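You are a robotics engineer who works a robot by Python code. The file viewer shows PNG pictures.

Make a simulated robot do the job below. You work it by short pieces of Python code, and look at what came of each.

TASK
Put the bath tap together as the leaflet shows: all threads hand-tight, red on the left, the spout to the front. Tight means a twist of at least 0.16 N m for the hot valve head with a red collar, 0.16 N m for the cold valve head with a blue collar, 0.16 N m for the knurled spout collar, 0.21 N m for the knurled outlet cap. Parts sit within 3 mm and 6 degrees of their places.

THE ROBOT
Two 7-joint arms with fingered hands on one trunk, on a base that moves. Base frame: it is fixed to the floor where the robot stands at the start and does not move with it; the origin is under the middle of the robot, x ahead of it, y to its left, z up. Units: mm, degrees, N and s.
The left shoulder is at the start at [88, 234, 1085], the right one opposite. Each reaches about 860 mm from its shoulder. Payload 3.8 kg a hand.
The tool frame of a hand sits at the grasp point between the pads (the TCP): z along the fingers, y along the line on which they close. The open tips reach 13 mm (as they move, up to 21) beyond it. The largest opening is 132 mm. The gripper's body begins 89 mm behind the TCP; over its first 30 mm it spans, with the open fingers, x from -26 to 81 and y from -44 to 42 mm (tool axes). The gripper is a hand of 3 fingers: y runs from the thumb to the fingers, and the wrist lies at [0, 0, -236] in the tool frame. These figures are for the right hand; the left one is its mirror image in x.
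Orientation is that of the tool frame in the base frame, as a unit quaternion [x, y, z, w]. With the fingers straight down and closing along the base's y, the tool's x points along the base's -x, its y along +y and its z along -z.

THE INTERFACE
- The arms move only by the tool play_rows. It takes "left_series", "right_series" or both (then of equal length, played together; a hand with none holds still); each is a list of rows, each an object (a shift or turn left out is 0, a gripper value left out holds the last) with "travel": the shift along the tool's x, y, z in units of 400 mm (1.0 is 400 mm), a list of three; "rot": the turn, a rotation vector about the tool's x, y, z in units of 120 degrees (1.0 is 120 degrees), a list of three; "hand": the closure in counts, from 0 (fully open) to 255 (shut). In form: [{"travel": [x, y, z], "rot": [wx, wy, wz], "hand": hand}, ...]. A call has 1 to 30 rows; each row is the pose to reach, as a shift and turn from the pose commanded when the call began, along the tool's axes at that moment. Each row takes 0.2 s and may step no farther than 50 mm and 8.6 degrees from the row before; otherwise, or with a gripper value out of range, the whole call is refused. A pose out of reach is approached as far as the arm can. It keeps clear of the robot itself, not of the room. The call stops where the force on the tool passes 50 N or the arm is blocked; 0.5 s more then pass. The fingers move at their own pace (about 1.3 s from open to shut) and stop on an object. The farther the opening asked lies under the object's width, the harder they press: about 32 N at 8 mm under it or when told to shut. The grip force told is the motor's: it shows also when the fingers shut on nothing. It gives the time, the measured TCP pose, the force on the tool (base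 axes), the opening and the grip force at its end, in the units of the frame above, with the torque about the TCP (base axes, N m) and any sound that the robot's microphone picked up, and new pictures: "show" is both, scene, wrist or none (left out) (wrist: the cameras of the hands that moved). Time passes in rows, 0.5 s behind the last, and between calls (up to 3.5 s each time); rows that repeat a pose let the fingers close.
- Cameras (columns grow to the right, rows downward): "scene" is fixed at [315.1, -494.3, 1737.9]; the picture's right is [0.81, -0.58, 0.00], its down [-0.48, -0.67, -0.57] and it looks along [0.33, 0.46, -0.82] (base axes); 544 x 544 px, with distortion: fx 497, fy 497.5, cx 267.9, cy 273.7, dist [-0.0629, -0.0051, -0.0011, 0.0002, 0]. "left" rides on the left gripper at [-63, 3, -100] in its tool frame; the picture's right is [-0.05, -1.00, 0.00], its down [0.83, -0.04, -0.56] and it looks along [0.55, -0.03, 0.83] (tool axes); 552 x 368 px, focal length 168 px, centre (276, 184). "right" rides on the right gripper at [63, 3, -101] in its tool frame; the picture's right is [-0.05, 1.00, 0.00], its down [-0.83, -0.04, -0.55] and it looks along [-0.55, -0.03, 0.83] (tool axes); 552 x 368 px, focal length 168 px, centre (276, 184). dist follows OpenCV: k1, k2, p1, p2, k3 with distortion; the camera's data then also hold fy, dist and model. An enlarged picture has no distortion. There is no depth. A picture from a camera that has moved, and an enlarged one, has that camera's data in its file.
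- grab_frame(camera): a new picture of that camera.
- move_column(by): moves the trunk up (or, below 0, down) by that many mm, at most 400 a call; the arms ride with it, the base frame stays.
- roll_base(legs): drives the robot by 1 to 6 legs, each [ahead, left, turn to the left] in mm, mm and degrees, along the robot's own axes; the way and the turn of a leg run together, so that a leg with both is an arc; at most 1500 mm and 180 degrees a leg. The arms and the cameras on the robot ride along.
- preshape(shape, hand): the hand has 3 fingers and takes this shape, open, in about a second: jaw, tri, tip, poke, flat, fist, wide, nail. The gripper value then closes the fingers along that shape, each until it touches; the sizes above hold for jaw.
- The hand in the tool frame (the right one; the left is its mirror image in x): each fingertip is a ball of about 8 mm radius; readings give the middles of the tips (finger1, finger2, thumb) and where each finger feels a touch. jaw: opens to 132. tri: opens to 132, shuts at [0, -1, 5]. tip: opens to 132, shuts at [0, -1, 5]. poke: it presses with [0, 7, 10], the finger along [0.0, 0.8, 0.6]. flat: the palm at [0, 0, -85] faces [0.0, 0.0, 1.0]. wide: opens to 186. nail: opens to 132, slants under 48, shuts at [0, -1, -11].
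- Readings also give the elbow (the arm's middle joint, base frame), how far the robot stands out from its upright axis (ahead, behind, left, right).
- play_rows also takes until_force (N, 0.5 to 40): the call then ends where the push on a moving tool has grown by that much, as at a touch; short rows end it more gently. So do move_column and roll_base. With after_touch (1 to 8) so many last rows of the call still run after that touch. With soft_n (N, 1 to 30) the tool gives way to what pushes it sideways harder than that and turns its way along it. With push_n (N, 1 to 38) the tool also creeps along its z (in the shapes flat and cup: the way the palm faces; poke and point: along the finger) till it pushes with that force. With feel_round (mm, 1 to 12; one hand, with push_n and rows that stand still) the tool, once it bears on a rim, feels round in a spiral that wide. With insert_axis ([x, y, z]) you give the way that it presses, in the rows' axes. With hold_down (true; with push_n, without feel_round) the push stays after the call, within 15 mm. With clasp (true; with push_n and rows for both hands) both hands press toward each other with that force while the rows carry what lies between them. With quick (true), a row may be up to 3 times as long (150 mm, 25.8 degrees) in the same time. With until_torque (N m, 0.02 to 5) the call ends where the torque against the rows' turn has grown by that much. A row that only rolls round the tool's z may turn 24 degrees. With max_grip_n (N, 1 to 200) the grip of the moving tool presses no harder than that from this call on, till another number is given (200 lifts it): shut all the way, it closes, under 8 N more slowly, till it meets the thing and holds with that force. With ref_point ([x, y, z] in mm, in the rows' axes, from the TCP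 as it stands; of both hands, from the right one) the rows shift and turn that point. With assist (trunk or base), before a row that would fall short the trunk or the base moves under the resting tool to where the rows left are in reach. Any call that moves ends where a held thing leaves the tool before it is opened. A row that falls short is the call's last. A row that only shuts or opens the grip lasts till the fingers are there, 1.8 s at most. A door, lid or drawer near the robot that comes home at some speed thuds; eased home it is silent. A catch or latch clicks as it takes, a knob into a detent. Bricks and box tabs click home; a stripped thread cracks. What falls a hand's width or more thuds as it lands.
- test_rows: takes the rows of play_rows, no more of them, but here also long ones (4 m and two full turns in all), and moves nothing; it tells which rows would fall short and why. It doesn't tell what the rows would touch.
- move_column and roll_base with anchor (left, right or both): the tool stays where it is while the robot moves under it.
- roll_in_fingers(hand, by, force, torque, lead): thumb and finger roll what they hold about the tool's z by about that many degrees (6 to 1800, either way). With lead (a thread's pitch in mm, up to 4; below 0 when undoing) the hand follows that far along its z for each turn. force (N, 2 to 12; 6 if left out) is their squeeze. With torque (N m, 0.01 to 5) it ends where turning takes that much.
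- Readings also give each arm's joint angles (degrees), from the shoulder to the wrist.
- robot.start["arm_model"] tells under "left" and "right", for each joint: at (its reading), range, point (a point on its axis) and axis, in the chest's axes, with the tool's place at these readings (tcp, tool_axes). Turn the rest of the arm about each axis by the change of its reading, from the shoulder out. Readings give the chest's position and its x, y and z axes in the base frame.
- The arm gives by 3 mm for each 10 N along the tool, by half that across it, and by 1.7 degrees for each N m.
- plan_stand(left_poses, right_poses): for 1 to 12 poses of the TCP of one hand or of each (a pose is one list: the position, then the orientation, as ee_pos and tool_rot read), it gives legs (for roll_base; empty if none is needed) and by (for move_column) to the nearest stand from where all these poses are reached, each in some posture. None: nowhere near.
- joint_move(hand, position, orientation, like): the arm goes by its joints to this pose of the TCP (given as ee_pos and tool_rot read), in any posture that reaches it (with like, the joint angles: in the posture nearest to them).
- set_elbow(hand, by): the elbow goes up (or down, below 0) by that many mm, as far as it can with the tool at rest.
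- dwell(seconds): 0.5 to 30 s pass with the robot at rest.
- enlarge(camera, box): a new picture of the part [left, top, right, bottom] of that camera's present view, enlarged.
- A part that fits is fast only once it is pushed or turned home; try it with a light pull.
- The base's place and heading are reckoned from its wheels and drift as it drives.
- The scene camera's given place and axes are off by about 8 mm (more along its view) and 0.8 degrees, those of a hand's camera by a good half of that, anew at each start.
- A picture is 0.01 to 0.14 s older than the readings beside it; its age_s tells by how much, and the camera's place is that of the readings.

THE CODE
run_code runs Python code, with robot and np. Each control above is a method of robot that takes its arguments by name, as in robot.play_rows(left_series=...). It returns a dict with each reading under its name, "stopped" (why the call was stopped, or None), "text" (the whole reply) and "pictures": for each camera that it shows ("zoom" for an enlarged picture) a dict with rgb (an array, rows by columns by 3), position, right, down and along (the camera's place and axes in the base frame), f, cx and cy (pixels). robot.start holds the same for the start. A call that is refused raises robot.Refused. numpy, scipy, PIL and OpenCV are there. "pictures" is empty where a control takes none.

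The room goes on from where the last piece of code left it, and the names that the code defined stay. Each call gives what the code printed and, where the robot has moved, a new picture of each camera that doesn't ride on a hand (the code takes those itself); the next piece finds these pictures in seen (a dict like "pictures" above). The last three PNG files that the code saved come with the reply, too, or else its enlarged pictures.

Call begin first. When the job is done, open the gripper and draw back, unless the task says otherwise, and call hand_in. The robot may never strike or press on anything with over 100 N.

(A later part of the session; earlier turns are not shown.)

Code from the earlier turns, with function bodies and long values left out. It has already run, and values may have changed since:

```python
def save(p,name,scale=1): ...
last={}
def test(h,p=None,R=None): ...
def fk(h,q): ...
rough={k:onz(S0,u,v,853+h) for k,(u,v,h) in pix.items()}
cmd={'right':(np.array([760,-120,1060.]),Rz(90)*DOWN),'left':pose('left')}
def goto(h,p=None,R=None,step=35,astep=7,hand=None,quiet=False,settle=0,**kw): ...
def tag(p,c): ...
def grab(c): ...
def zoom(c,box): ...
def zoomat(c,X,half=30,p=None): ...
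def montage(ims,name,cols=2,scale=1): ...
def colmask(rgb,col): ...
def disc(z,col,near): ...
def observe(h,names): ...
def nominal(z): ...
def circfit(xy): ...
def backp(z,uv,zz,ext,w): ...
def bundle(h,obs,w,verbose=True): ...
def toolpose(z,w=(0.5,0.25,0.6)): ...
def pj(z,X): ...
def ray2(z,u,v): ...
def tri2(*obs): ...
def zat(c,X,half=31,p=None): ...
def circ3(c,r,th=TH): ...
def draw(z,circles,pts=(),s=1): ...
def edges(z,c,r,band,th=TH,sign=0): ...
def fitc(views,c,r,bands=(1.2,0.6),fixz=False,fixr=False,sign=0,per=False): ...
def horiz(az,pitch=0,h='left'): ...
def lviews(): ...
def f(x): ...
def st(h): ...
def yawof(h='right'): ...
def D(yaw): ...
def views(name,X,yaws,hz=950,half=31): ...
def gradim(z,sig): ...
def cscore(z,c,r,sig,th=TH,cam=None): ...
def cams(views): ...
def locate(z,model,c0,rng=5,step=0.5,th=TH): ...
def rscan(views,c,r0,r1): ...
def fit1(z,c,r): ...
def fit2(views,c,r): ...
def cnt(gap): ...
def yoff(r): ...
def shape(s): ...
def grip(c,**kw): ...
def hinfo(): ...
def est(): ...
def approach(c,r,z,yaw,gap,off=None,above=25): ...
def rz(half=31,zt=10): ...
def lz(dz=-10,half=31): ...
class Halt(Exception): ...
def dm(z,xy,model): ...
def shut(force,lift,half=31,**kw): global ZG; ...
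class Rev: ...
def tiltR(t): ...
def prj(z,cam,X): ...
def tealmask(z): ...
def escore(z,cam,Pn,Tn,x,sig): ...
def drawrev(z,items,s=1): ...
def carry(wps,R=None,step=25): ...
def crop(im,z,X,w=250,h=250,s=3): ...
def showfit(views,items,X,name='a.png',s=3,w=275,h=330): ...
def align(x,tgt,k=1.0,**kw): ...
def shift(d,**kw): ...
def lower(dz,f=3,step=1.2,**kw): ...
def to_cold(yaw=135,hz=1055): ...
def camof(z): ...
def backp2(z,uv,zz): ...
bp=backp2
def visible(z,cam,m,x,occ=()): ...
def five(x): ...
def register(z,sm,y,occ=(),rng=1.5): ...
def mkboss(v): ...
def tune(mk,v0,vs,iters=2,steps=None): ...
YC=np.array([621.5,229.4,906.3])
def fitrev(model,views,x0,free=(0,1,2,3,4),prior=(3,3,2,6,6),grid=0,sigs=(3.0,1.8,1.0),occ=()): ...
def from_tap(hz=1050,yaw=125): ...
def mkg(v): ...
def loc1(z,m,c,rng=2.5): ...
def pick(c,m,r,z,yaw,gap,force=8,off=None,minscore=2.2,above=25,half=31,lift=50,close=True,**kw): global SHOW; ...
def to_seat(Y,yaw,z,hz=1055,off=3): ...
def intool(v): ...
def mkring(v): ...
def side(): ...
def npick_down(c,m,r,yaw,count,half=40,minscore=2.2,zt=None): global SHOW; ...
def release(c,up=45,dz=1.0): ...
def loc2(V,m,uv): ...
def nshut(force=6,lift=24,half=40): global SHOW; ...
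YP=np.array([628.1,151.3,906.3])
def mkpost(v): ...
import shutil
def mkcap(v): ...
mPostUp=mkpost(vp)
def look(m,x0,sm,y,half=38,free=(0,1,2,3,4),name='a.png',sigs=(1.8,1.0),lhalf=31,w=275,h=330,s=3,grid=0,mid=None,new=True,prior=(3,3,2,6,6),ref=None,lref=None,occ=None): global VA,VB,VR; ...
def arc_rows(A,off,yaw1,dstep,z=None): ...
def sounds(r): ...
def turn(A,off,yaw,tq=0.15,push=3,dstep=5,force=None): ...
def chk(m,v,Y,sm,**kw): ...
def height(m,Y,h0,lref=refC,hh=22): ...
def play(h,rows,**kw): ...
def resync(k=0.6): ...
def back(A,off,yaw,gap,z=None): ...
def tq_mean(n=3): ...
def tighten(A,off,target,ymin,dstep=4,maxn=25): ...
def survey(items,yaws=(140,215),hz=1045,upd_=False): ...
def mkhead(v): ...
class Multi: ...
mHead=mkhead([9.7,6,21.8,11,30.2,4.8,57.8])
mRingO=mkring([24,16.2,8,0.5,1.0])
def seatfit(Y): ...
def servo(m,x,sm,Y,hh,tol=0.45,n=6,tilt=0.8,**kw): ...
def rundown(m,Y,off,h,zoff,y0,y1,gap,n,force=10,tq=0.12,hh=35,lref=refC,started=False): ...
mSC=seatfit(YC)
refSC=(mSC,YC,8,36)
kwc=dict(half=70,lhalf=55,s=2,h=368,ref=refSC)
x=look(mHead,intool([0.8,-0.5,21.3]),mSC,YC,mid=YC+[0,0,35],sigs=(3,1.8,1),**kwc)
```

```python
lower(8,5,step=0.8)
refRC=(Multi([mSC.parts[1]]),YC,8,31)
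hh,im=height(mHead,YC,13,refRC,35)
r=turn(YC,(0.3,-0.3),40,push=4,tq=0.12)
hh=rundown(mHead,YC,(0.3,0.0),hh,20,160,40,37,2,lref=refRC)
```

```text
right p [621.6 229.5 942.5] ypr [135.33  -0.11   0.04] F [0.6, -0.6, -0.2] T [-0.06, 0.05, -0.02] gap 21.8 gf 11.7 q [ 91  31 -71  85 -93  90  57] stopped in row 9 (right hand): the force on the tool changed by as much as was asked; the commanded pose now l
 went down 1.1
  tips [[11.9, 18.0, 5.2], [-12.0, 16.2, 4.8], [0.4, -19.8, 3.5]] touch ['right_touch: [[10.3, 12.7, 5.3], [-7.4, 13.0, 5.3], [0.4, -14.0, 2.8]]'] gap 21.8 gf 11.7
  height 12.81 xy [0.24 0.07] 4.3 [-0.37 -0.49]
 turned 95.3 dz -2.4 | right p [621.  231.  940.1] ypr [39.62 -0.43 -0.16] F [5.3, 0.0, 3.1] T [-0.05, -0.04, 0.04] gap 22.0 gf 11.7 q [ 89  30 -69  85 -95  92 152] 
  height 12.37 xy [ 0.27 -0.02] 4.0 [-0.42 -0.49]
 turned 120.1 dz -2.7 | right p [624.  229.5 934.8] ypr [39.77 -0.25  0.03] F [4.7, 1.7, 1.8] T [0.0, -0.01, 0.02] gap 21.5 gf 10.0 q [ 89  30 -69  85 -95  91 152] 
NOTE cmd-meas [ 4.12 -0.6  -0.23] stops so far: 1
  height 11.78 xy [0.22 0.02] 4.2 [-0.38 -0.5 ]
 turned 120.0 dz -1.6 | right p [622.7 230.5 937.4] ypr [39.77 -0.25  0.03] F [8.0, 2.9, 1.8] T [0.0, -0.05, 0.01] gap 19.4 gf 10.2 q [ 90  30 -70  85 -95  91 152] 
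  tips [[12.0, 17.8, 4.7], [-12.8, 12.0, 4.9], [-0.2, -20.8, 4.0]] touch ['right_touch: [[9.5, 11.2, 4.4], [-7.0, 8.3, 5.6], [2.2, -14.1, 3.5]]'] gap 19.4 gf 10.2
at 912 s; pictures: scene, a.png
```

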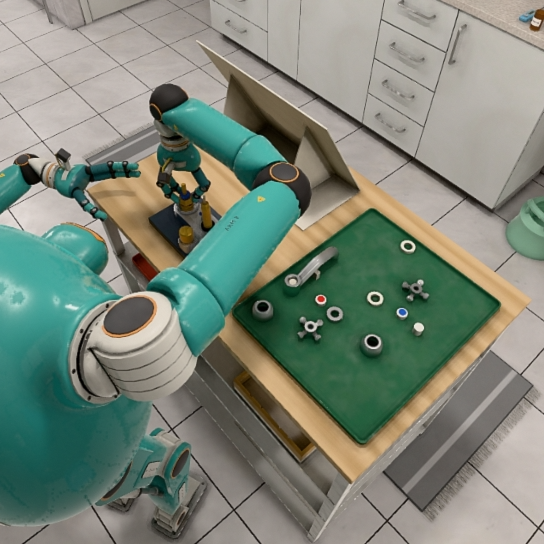

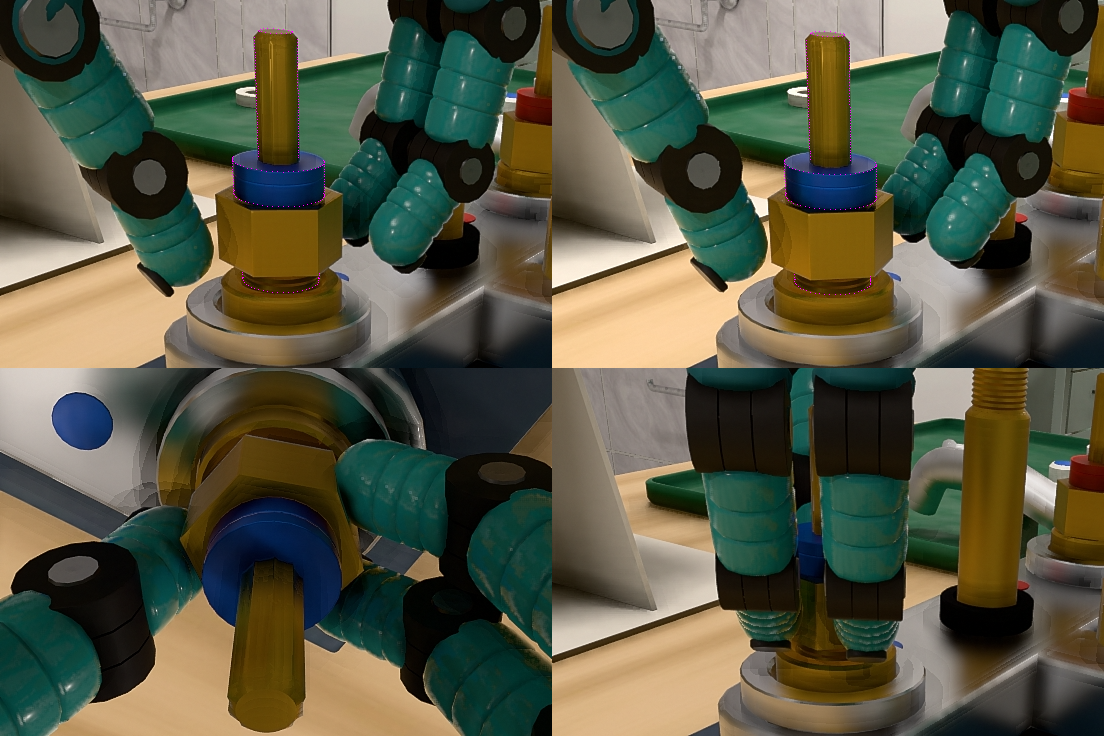

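```python
def back(A,off,yaw,gap,z=None):
    grip(cnt(gap));resync(0.9);rows=arc_rows(A,off,yaw,8,z);r=play('right',rows+[rows[-1]],until_force=5)
    if r['stopped']: st('right');hinfo();raise Halt('touch on the way back')
    e=resync(0.8);t=np.r_[np.array(A[:2])-D(yaw).apply([off[0],off[1],0])[:2],cmd['right'][0][2] if z is None else z]
    if np.linalg.norm(t-cmd['right'][0])>0.7: goto('right',t,D(yaw),quiet=True,settle=1)
hh=rundown(mHead,YC,(0.3,0.0),hh,20.5,160,40,37,9,lref=refRC,force=9)
```

```text
NOTE cmd-meas [4.12 1.6  1.58] stops so far: 1
  height 11.28 xy [0.24 0.02] 4.1 [-0.13 -0.92]
 turned 120.0 dz -2.2 | right p [623.3 229.5 937.1] ypr [39.88  0.15 -0.07] F [2.5, -0.2, 2.6] T [-0.02, -0.03, 0.03] gap 21.0 gf 8.7 q [ 90  30 -70  85 -95  91 152] 
  height 10.69 xy [ 0.23 -0.03] 4.1 [-0.15 -0.92]
 turned 120.1 dz -1.4 | right p [623.2 230.3 935.9] ypr [39.73 -0.25 -0.33] F [1.4, -1.1, 3.4] T [0.02, 0.03, 0.0] gap 21.4 gf 9.1 q [ 90  30 -70  85 -95  91 152] 
  height 10.09 xy [0.19 0.03] 3.9 [-0.14 -0.93]
 turned 120.0 dz -1.1 | right p [622.6 228.7 936. ] ypr [39.88  0.07  0.15] F [2.4, -0.6, 1.6] T [-0.02, -0.03, 0.0] gap 21.5 gf 8.7 q [ 89  30 -70  85 -95  91 152] 
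  height 9.46 xy [0.18 0.05] 3.9 [-0.12 -0.95]
 turned 120.0 dz -1.2 | right p [622.  229.9 935.1] ypr [40.24 -0.25  0.03] F [0.7, 1.3, 2.8] T [0.0, 0.02, 0.05] gap 20.5 gf 9.2 q [ 89  30 -70  85 -95  91 152] 
  height 8.87 xy [ 0.15 -0.03] 4.0 [-0.09 -0.89]
 turned 120.0 dz -1.3 | right p [622.9 228.9 935.7] ypr [39.62  0.29 -0.14] F [1.4, -2.7, 1.2] T [-0.03, 0.01, 0.05] gap 20.0 gf 9.0 q [ 90  30 -70  84 -94  91 152] 
  height 8.26 xy [0.2  0.03] 4.0 [-0.14 -0.92]
 turned 120.0 dz -1.1 | right p [623.2 229.1 933.3] ypr [39.62 -0.03 -0.25] F [2.9, -0.5, 2.6] T [-0.03, -0.02, 0.05] gap 20.6 gf 9.3 q [ 90  30 -71  85 -95  91 152] 
  height 7.68 xy [0.18 0.05] 3.9 [-0.16 -0.9 ]
 turned 29.8 dz 0.8 | right p [621.2 229.1 935. ] ypr [129.95   0.15   0.06] F [0.1, 0.5, 0.7] T [-0.02, 0.0, 0.12] gap 22.8 gf 9.1 q [ 91  31 -72  85 -93  89  62] stopped in row 7 (right hand): the torque grew by the amount asked; the commanded pose is now the measured one
  tips [[11.7, 16.2, 5.0], [-12.9, 15.5, 4.6], [-0.2, -22.4, 3.4]] touch ['right_touch: [[9.2, 10.6, 5.2], [-8.0, 10.6, 5.0], [2.1, -13.9, 3.5]]'] gap 22.8 gf 9.1
at 993 s; pictures: scene, a.png
```

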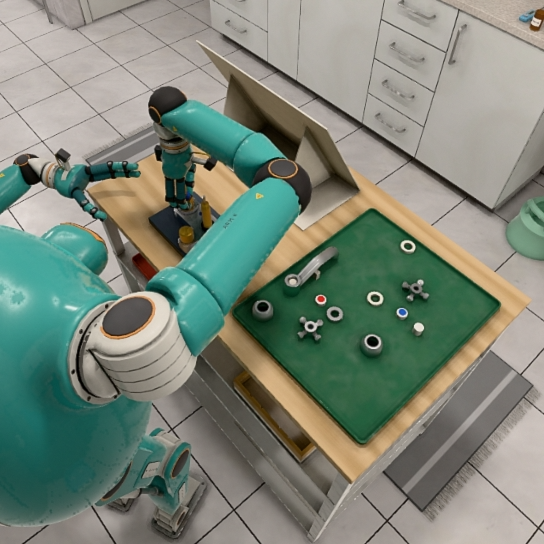

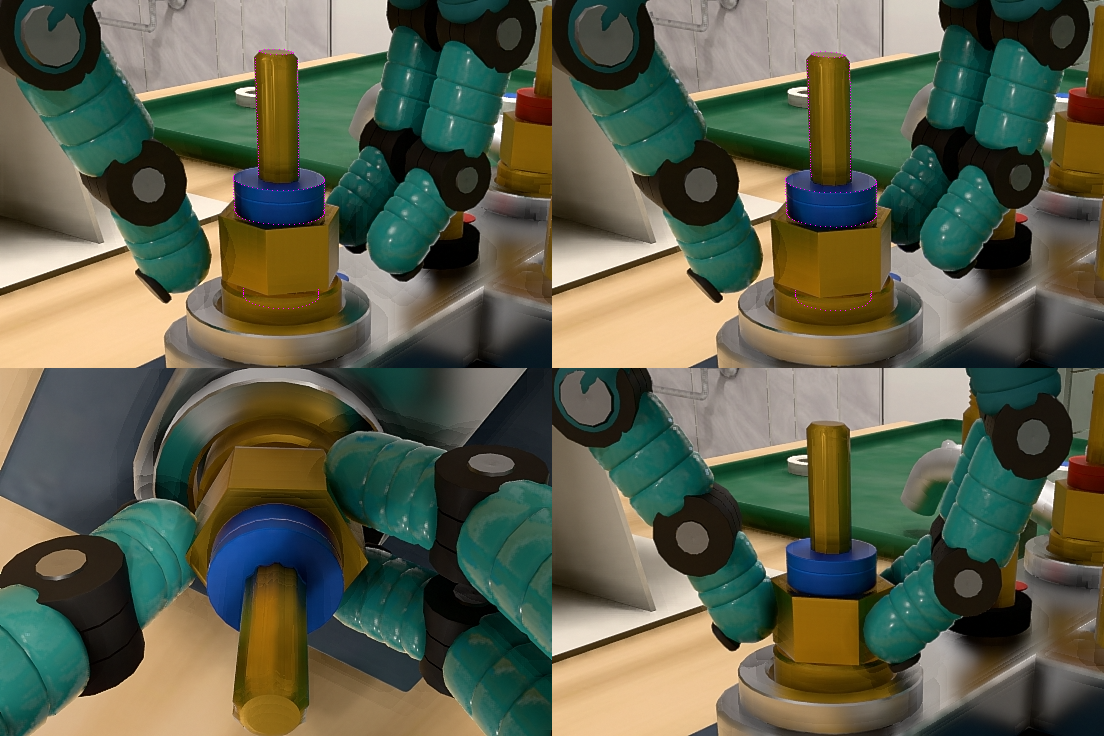

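```python
grip(255,max_grip_n=20);print(tq_mean())
ok=tighten(YC,(0.3,0.0),0.25,38,dstep=4);hinfo()
if ok:
    grip(cnt(38));resync(0.8);shift([0,0,75],until_force=5,step=12)
    hBlue,im=height(mHead,YC,7.5,refRC,35)
    from_tap(1055);grip(0)
    V=views('wringB',rough['wringB']+[-2,0,8],(125,45),hz=945)
    test('right',[963,-128,865],D(100))
    V2=views('wringA',rough['wringA']+[-2,0,8],(45,125),hz=945);st('right')
    montage(V+V2+[im,zat('left',rough['wringA'])],'a.png',2)
```

```text
0.16333333333333333
126 0.19 [0.6, -0.3, 0.5] ; 122 0.2 [0.1, -0.5, 0.4] ; 118 0.267 [2.0, -1.6, 1.1] ; 
TIGHT 0.267
  tips [[11.7, 16.2, 5.0], [-11.4, 14.8, 4.0], [0.2, -20.9, 3.7]] touch ['right_touch: [[8.7, 11.8, 5.3], [-9.4, 10.0, 4.4], [0.4, -15.2, 3.4]]'] gap 21.9 gf 19.9
  height 7.53 xy [0.18 0.14] 3.8 [-0.17 -0.93]
every row is in reach
right fingertips at the last pose, as now bent (base frame): [[892.0, -153.0, 860.0], [888.0, -129.0, 860.0], [1037.0, -115.0, 861.0]]
right p [ 964.5 -126.7  944.2] ypr [125.08   0.11   0.2 ] F [-0.3, 0.3, -0.2] T [-0.03, 0.0, -0.01] gap 131.6 gf 0.1 q [ 83  56 -67  32 -91  89 -12]
at 1022 s; pictures: scene, a.png
```

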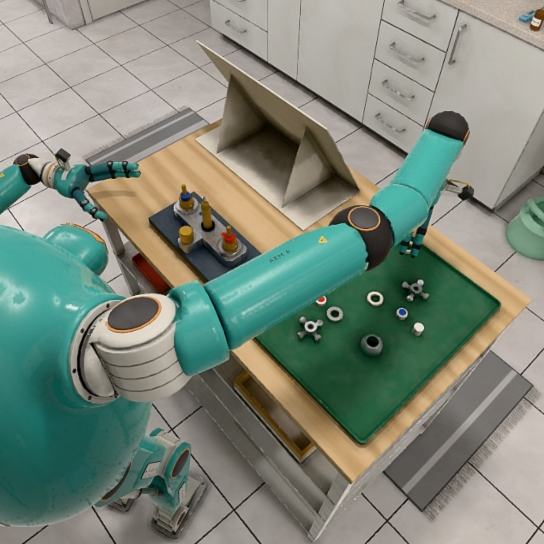

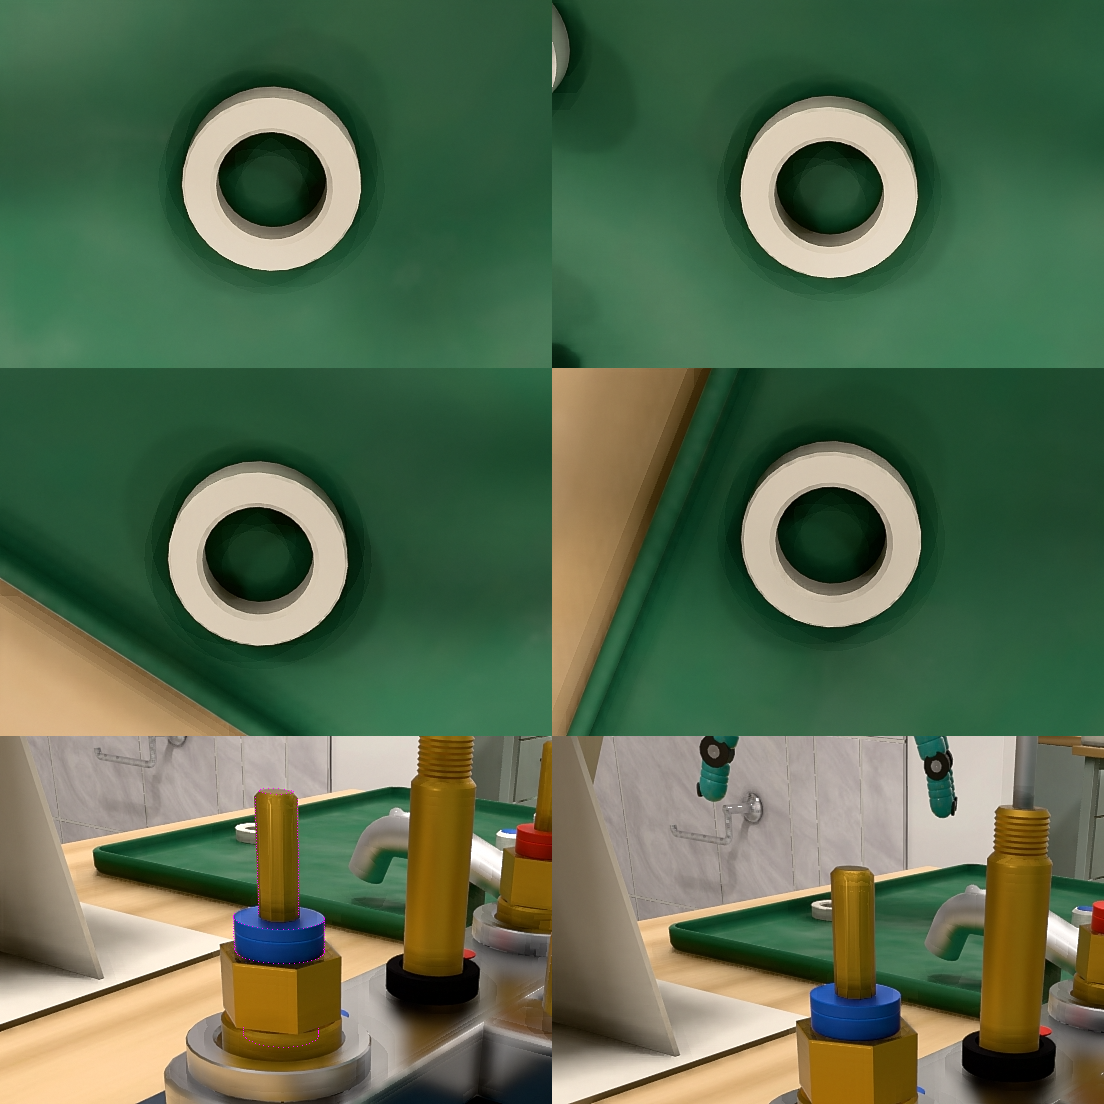

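```python
mW=mkring([16,9.9,8,0.6,1.0])
WB=loc2(V,mW,(272,184));WA=loc2(V2,mW,(258,190))
print(tune(mkring,[16,9.9,8,0.6,1.0],[(z,WB) for z in V],2),tune(mkring,[16,9.9,8,0.6,1.0],[(z,WA) for z in V2],2))
print(bp(V2[1],[[130,150],[100,220]],874)-WA)
goto('right',[WA[0],WA[1],960],D(185),quiet=True)
npick_down(WA,mW,16,185,187,half=31,minscore=2.2)
```

```text
[(array([ 814.37, -185.09]), 4.9), (array([ 813.57, -186.05]), 4.9)]
[(array([ 968.06, -128.66]), 5.0), (array([ 966.7, -129.6]), 5.1)]
[16.   9.9  8.   0.2  0.4] 5.312337598975847
[16.   9.7  7.8  0.1  0.2] 6.101847512956889
[16.   9.9  8.   0.2  1. ] 5.469175353109268
[16.   9.9  7.9  0.1  1. ] 5.768290635775024
[16.   9.7  7.8  0.1  0.2] [16.   9.9  7.9  0.1  1. ]
[[24.44  9.34  9.2 ]
 [23.24 23.63  9.2 ]]
 hover [0.26 1.47] 4.3 in tool [ 1.24  0.27 19.41]
 hover [0.09 0.4 ] 4.6 in tool [-0.54  1.61 20.22]
right p [ 966.6 -127.2  862.6] ypr [-175.07    0.      0.  ] F [-0.1, -0.3, 2.1] T [0.0, -0.01, -0.02] gap 34.9 gf 0.1 q [ 78  46 -68  15 -90  81 -81] stopped in row 18 (right hand): the force on the tool changed by as much as was asked; the commanded pose now 
 went down 22.0
  tips [[12.6, 25.1, -10.6], [-12.5, 25.2, -11.1], [0.2, -27.5, -11.7]] touch ['right_touch: [[11.2, 21.3, -3.1], [-11.9, 21.4, -3.0], -]'] gap 34.9 gf 0.1
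 down [-0.8   0.09] 4.7 in tool [-0.72  2.12 -2.52]
at 1035 s; pictures: scene, a.png
```

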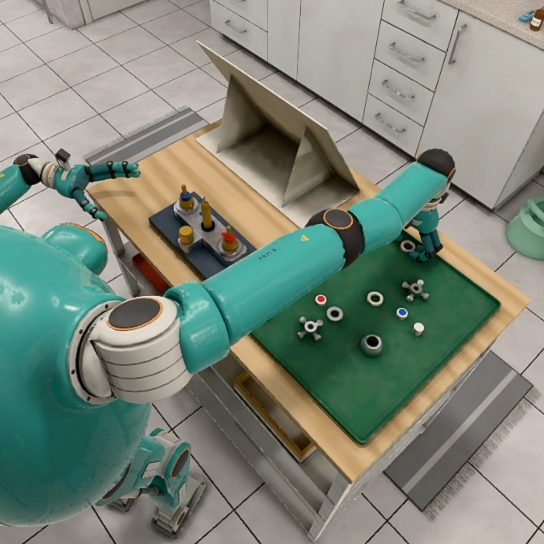

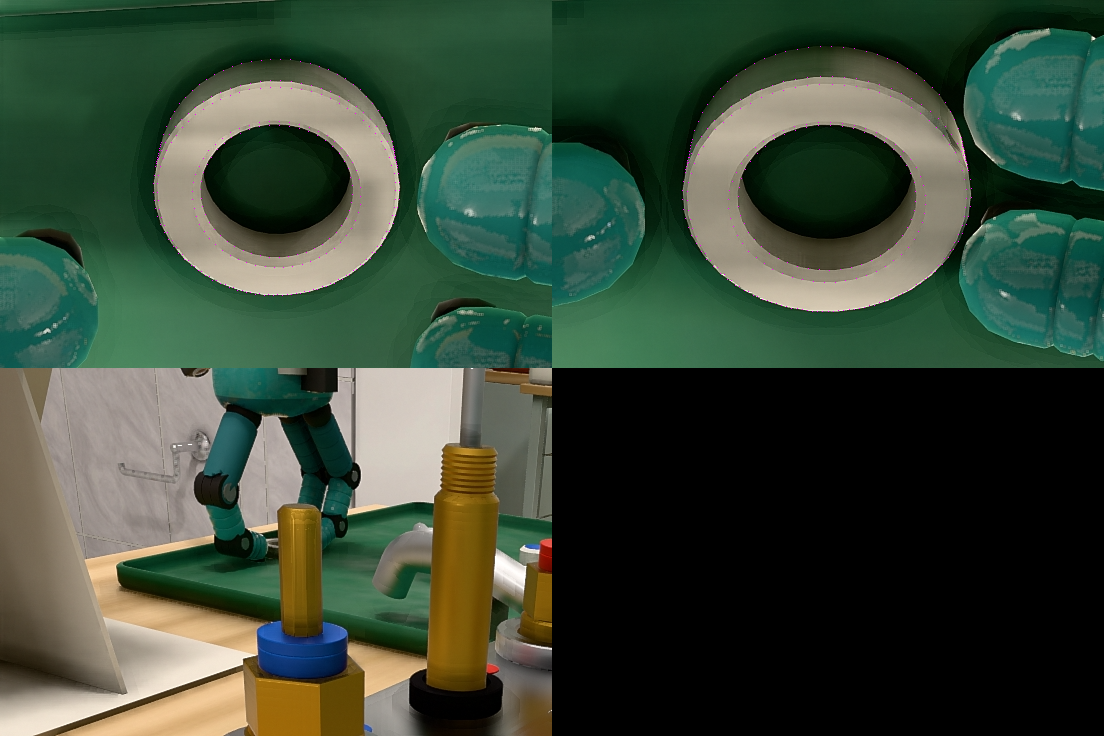

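```python
nshut(6,24,31);shutil.copy('a.png','b.png')
carry([[940,-128,950]]);resync(0.5);carry([[850,-110,1000]],D(150))
to_seat(YP,150,1008,off=1.0)
kwp=dict(half=45,s=2)
x=look(mW,intool([-0.7,0.5,-2]),mPostUp,YP,sigs=(3,1.8,1),mid=YP+[0,0,85],**kwp)
x=servo(mW,x,mPostUp,YP,80,tol=0.9,n=3,mid=YP+[0,0,80],**kwp)
x=servo(mW,x,mPostUp,YP,65,tol=0.5,n=5,mid=YP+[0,0,70],**kwp)
```

```text
right p [ 966.6 -127.5  862.4] ypr [-175.07   -0.      0.11] F [0.6, -0.4, 3.2] T [-0.07, -0.04, -0.03] gap 34.9 gf 0.0 q [ 78  46 -68  15 -90  81 -81] 
right p [ 966.6 -127.6  862.2] ypr [-175.07    0.      0.  ] F [-1.0, -1.2, 2.8] T [-0.01, 0.01, 0.03] gap 26.1 gf 3.1 q [ 78  46 -68  15 -90  81 -81] 
  tips [[12.1, 19.0, -10.9], [-11.7, 20.1, -11.4], [-0.1, -21.9, -11.8]] touch ['right_touch: [[8.5, 14.3, -7.9], [-9.2, 14.2, -7.3], [-0.1, -17.2, -9.7]]'] gap 26.1 gf 3.1
  tips [[12.1, 19.0, -10.9], [-11.9, 18.7, -11.2], [-0.1, -21.9, -11.8]] touch ['right_touch: [[7.0, 12.8, -7.9], [-6.6, 13.5, -7.7], [0.4, -15.1, -10.9]]'] gap 23.8 gf 4.3
right p [ 628.7  151.2 1008.3] ypr [150.2   -0.06  -0.22] F [0.6, 0.1, -0.2] T [-0.07, 0.0, -0.06] gap 22.8 gf 6.4 q [ 92  46 -67 101 -86  95  45] 
  tips [[12.1, 19.0, -10.9], [-11.9, 18.7, -11.2], [-0.1, -21.9, -11.8]] touch ['right_touch: [[6.9, 12.7, -7.2], [-6.3, 14.3, -6.2], [1.0, -16.4, -11.6]]'] gap 22.8 gf 6.4
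part [ 628.6   152.21 1010.33   -0.59    0.65] [3.2, 2.1] in tool [-0.42 -0.82 -2.14] | reg [([0.0, 0.36], 3.8), ([-0.02, -1.18], 3.3)] | d [  0.5    0.91 104.03]
part [628.98 151.84 986.72  -0.25   0.71] [3.4, 3.0] in tool [-0.44 -0.88 -2.12] | reg [([-0.33, 0.39], 3.5), ([-0.09, -1.22], 3.5)] | d [ 0.88  0.54 80.42]
part [628.87 151.89 986.67  -0.12   0.71] [3.4, 3.0] in tool [-0.45 -0.89 -2.12] | reg [([-0.13, 0.39], 3.5), ([-0.11, -1.17], 3.6)] | d [ 0.77  0.59 80.37]
part [627.42 151.66 985.53  -0.03   0.98] [3.3, 3.2] in tool [-0.76 -0.92 -1.66] | reg [([0.23, 0.09], 3.5), ([-0.1, -1.06], 3.6)] | d [-0.68  0.36 79.23]
part [628.25 150.92 972.78  -0.45   1.17] [3.5, 2.8] in tool [-0.28 -0.8  -2.43] | reg [([-0.03, 0.13], 3.3), ([-0.04, -1.19], 3.8)] | d [ 0.15 -0.38 66.48]
at 1052 s; pictures: scene, b.png, a.png
```

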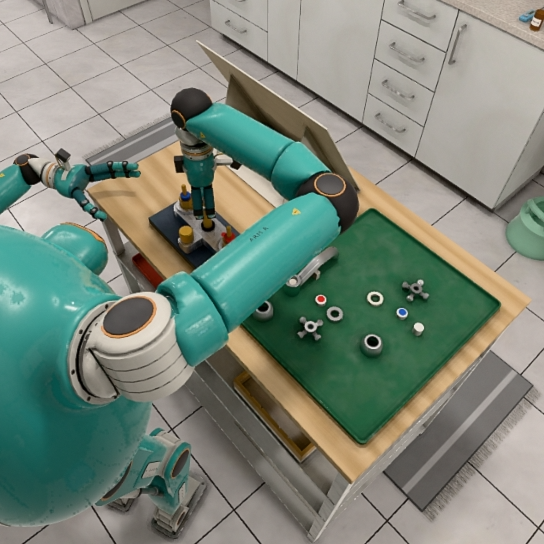

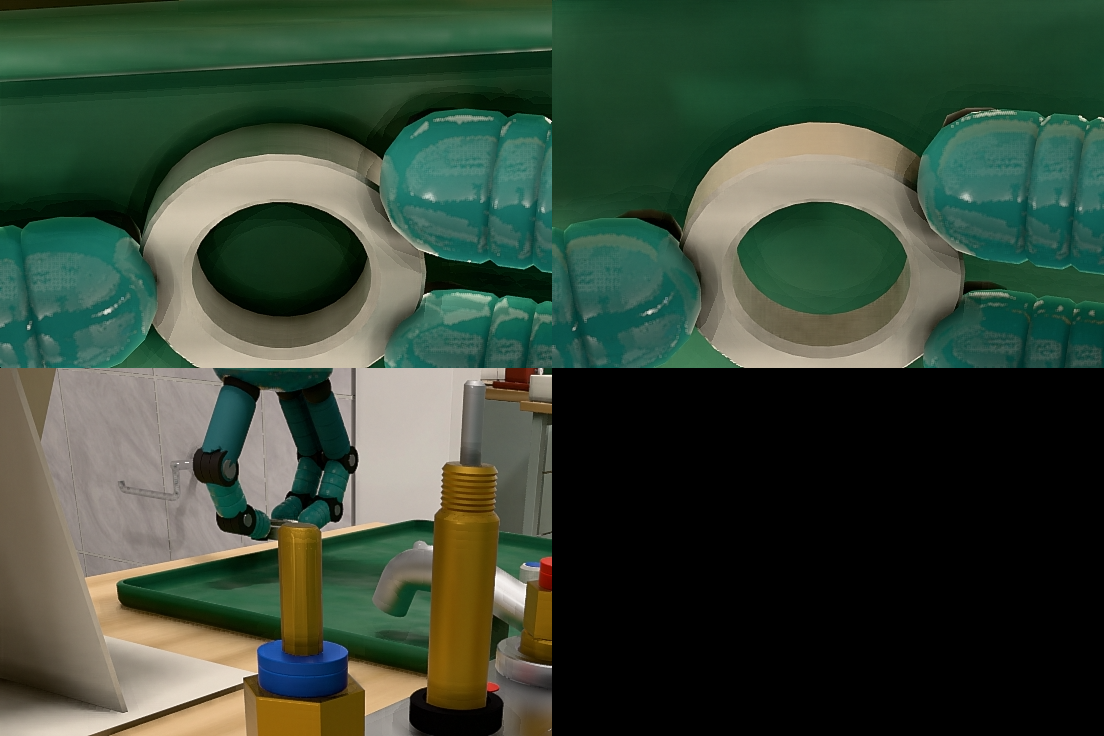

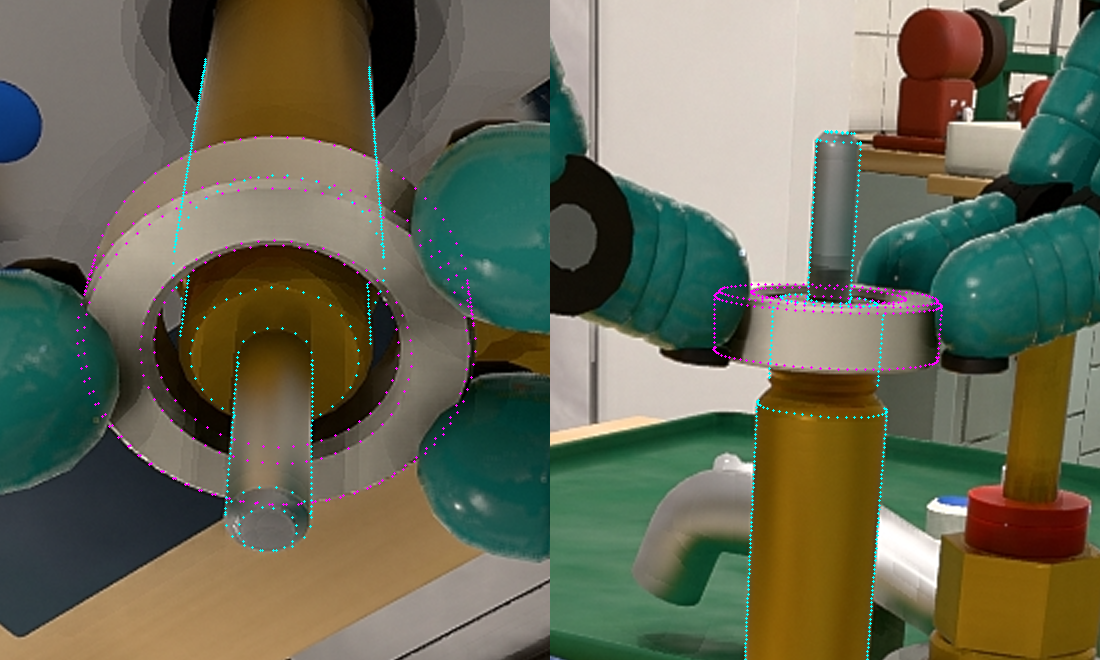

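```python
lower(cmd['right'][0][2]-924,4,step=2)
a=zat('left',YP+[0,0,30],40)
if not last['stopped']:
    lower(11,3,step=1)
    b=zat('left',YP+[0,0,30],40)
    grip(190);play('right',[{'hand':190}]);hinfo()
    r=shift([0,0,100],until_force=4,step=10)
    c=zat('left',YP+[0,0,15]);d=zat('right',YP+[0,0,15])
    montage([a,b,c,d],'a.png',2)
else: save(a,'a.png',2)
```

```text
right p [628.8 150.  924.9] ypr [150.2   -0.06  -0.22] F [0.3, -0.8, 0.0] T [0.0, -0.05, 0.03] gap 22.7 gf 3.8 q [ 85  44 -71 102 -94  88  45] 
 went down 44.7
  tips [[12.3, 19.3, -9.5], [-11.9, 18.7, -11.2], [-0.2, -22.4, -11.0]] touch ['right_touch: [[6.8, 12.7, -7.6], [-6.9, 14.6, -6.5], [0.6, -15.1, -10.5]]'] gap 22.7 gf 3.8
right p [628.3 149.9 914.7] ypr [150.2   -0.06  -0.22] F [0.4, 0.4, 0.0] T [-0.03, -0.04, -0.02] gap 22.7 gf 4.0 q [ 85  44 -73 102 -95  87  45] 
 went down 9.5
  tips [[12.3, 19.3, -9.5], [-11.9, 18.7, -11.2], [-0.2, -22.4, -11.0]] touch ['right_touch: [[6.8, 12.9, -7.7], [-7.8, 13.8, -5.0], [-0.1, -16.9, -10.1]]'] gap 22.7 gf 4.0
  tips [[12.0, 24.3, -11.2], [-11.5, 25.4, -11.1], [0.1, -26.3, -12.4]] touch [] gap 33.1 gf 0.0
at 1066 s; pictures: scene, a.png
```

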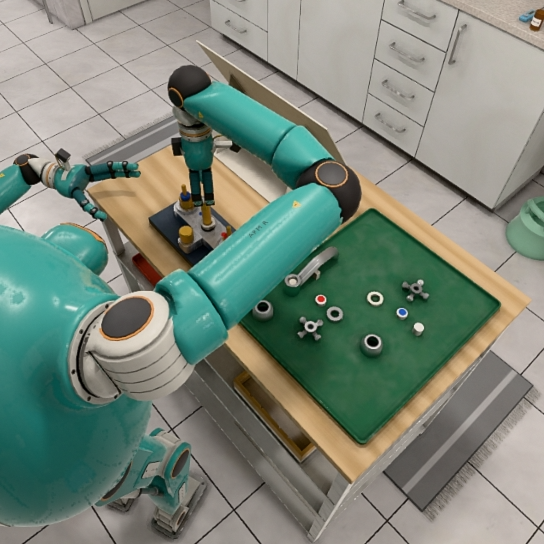

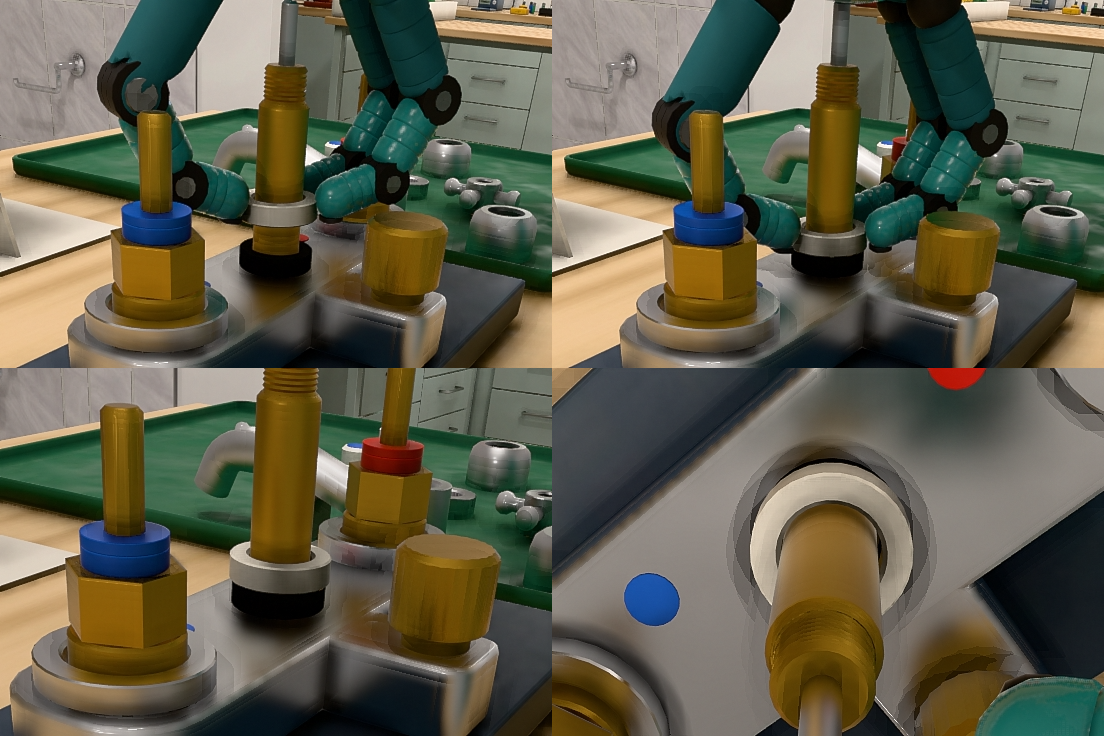

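```python
import inspect
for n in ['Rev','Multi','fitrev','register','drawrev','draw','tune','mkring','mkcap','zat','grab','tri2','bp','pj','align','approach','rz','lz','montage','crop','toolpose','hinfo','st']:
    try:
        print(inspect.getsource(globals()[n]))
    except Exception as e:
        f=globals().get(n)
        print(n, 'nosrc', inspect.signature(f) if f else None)
from_tap(1050,125);st('right')
g=grab('right');save(g,'a.png')
print(rough)
```

```text
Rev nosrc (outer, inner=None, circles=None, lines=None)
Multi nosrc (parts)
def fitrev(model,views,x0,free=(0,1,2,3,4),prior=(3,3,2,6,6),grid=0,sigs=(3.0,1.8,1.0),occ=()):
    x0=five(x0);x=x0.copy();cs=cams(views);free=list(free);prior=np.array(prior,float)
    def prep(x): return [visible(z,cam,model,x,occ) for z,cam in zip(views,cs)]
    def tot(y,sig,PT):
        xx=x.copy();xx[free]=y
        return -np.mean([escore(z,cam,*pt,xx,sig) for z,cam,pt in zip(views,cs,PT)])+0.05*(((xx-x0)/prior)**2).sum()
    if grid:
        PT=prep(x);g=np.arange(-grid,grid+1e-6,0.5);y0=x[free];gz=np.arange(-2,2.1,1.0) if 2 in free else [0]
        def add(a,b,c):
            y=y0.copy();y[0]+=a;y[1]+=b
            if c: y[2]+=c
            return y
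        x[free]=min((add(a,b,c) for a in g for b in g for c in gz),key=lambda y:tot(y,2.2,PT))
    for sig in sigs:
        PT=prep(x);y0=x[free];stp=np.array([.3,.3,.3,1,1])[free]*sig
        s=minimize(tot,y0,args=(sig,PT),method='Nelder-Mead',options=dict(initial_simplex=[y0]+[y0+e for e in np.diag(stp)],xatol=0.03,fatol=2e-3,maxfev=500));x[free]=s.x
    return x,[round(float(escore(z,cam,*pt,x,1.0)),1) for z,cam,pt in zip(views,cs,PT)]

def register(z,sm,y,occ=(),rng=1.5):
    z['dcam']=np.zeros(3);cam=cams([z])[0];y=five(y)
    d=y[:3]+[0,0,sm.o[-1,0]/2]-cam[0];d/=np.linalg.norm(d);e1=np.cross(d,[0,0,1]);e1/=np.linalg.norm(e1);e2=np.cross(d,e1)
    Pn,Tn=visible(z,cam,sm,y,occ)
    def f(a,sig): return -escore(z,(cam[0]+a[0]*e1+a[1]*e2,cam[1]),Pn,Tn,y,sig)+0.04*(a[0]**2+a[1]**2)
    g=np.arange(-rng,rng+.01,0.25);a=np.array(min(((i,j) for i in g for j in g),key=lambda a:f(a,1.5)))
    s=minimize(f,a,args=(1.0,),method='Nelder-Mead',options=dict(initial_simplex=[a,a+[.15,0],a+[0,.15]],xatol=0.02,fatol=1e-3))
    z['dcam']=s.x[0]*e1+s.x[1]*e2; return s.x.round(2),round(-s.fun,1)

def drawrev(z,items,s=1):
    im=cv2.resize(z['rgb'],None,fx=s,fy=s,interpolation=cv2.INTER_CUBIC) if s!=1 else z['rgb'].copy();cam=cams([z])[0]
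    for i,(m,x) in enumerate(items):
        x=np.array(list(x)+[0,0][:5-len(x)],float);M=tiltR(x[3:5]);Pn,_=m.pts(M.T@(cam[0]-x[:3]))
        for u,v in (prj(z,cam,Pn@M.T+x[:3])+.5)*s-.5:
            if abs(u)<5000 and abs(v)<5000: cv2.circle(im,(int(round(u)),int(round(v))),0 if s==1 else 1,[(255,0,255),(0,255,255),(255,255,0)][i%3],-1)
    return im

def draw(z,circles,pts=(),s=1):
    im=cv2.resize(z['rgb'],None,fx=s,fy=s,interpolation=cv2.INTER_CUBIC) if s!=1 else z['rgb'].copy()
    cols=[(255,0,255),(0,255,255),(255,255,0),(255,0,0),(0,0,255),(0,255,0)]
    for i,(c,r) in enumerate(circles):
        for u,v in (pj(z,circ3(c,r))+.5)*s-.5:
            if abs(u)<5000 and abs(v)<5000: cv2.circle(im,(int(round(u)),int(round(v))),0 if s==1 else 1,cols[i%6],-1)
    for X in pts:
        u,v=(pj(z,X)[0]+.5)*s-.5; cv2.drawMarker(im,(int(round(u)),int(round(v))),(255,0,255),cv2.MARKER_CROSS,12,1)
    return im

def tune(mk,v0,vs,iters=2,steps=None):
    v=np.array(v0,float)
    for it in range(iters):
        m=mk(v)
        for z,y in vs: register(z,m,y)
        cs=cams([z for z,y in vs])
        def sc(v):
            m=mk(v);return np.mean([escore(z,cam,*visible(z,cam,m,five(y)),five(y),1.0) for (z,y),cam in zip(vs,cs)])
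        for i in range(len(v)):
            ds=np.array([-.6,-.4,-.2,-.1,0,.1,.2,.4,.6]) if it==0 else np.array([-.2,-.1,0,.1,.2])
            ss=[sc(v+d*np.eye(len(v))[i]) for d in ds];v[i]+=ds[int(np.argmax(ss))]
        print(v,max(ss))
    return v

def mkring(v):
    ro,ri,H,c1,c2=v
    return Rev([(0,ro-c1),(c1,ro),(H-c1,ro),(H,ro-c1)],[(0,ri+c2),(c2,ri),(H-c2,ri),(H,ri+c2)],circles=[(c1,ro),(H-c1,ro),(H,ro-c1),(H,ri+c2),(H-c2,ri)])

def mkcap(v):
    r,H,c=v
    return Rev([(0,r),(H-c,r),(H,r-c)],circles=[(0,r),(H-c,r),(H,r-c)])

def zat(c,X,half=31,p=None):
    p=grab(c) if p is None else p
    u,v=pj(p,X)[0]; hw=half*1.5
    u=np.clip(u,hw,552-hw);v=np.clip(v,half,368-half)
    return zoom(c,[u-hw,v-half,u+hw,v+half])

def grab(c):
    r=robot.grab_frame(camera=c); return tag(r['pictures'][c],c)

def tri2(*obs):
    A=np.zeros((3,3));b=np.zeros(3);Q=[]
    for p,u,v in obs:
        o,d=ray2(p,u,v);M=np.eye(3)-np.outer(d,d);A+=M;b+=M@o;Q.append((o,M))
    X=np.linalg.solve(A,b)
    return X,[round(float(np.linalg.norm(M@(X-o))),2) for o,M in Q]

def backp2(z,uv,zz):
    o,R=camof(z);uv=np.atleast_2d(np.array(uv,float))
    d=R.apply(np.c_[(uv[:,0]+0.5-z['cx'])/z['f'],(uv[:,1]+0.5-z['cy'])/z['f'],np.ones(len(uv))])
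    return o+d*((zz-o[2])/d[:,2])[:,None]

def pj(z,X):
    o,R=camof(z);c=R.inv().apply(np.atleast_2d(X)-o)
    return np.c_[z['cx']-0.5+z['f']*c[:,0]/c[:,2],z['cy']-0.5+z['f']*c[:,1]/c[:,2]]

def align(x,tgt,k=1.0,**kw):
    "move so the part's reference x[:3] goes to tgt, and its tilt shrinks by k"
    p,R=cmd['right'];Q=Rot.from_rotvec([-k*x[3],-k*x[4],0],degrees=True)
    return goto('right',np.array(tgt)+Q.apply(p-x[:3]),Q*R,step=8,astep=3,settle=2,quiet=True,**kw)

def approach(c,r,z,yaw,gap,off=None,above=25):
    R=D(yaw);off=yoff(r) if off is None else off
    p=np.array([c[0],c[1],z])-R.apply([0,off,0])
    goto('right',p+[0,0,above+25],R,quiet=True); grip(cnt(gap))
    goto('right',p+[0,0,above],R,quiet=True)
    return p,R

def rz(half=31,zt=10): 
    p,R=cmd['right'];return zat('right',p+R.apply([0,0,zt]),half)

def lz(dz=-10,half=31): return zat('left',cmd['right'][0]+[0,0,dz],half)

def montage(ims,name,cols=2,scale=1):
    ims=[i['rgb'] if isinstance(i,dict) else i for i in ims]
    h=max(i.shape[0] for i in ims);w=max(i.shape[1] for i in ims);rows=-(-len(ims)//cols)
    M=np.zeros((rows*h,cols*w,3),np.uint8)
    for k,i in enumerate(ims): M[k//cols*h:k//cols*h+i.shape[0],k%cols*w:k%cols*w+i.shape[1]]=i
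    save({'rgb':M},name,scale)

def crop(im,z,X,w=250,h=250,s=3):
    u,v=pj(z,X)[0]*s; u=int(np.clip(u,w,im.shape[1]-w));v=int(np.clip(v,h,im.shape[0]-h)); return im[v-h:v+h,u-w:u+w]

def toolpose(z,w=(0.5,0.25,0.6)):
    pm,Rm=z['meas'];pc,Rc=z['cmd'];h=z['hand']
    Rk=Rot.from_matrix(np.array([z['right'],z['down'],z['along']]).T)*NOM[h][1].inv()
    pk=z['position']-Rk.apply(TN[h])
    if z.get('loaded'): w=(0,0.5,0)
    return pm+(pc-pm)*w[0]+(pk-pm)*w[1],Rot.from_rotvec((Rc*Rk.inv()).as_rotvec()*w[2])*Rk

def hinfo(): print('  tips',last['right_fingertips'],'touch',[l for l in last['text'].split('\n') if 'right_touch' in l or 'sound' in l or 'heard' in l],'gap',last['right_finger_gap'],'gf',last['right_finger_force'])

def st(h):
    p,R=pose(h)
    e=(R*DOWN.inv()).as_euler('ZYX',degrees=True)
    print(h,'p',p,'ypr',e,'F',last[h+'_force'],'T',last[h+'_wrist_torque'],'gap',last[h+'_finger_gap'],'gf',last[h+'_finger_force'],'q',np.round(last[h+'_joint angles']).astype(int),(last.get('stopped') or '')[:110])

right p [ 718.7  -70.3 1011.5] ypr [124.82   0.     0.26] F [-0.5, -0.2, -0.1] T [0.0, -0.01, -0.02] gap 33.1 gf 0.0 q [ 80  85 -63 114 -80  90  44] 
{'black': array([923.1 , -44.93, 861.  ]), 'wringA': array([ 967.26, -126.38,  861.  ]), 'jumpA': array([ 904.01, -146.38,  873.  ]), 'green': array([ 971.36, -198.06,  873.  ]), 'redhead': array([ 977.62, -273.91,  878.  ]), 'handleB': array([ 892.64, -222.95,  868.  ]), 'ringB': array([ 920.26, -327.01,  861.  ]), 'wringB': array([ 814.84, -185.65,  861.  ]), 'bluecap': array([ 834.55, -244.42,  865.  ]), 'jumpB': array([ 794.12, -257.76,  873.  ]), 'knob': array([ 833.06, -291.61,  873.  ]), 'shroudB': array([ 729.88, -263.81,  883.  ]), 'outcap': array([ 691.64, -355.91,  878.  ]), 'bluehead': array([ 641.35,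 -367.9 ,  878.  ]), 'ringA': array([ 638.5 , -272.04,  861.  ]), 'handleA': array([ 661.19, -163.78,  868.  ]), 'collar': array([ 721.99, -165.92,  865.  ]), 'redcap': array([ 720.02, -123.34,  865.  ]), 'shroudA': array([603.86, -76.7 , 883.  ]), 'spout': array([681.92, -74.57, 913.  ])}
at 1070 s; pictures: scene, a.png
```

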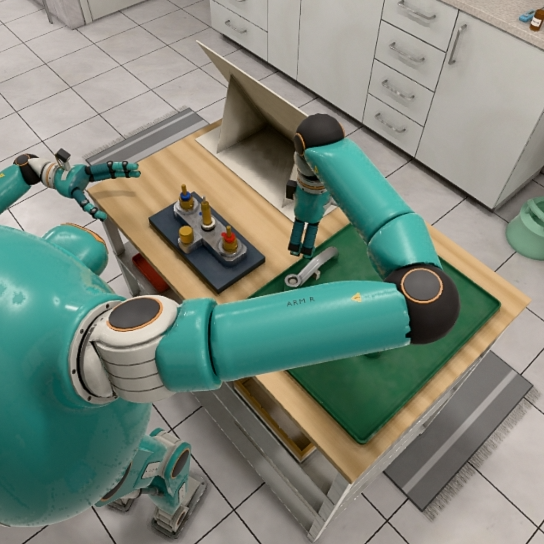

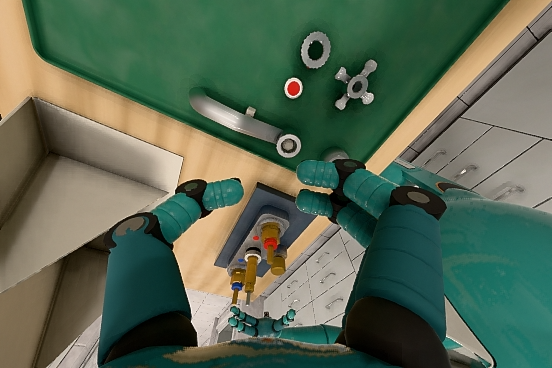

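```python
SP=[]
for p,yaw in (([735,-70,985],90),([735,-60,985],150),([690,-75,965],100)):
    goto('right',p,D(yaw),settle=2)
    g=grab('right');SP.append((zat('right',[740,-72,900],62,g),zat('right',[684,-73,895],31,g)))
montage([a for s in SP for a in s],'a.png',2)
save(zoom('scene',[265,230,355,320]),'b.png')
```

```text
right p [734.5 -70.  984.9] ypr [89.84  0.08 -0.08] F [-0.1, 0.4, 0.0] T [0.01, -0.02, 0.01] gap 33.1 gf 0.1 q [ 78  83 -64 111 -83  87  76] 
right p [733.  -58.2 985.3] ypr [149.87   0.14   0.08] F [0.4, -0.4, 0.4] T [-0.04, 0.01, -0.02] gap 33.1 gf 0.0 q [ 77  81 -63 110 -84  88  18] 
right p [688.9 -74.  964.5] ypr [99.82  0.01 -0.16] F [0.0, -0.3, 0.5] T [0.02, -0.03, -0.01] gap 33.1 gf 0.2 q [ 75  86 -65 122 -85  84  74]
at 1076 s; pictures: scene, a.png, b.png
```

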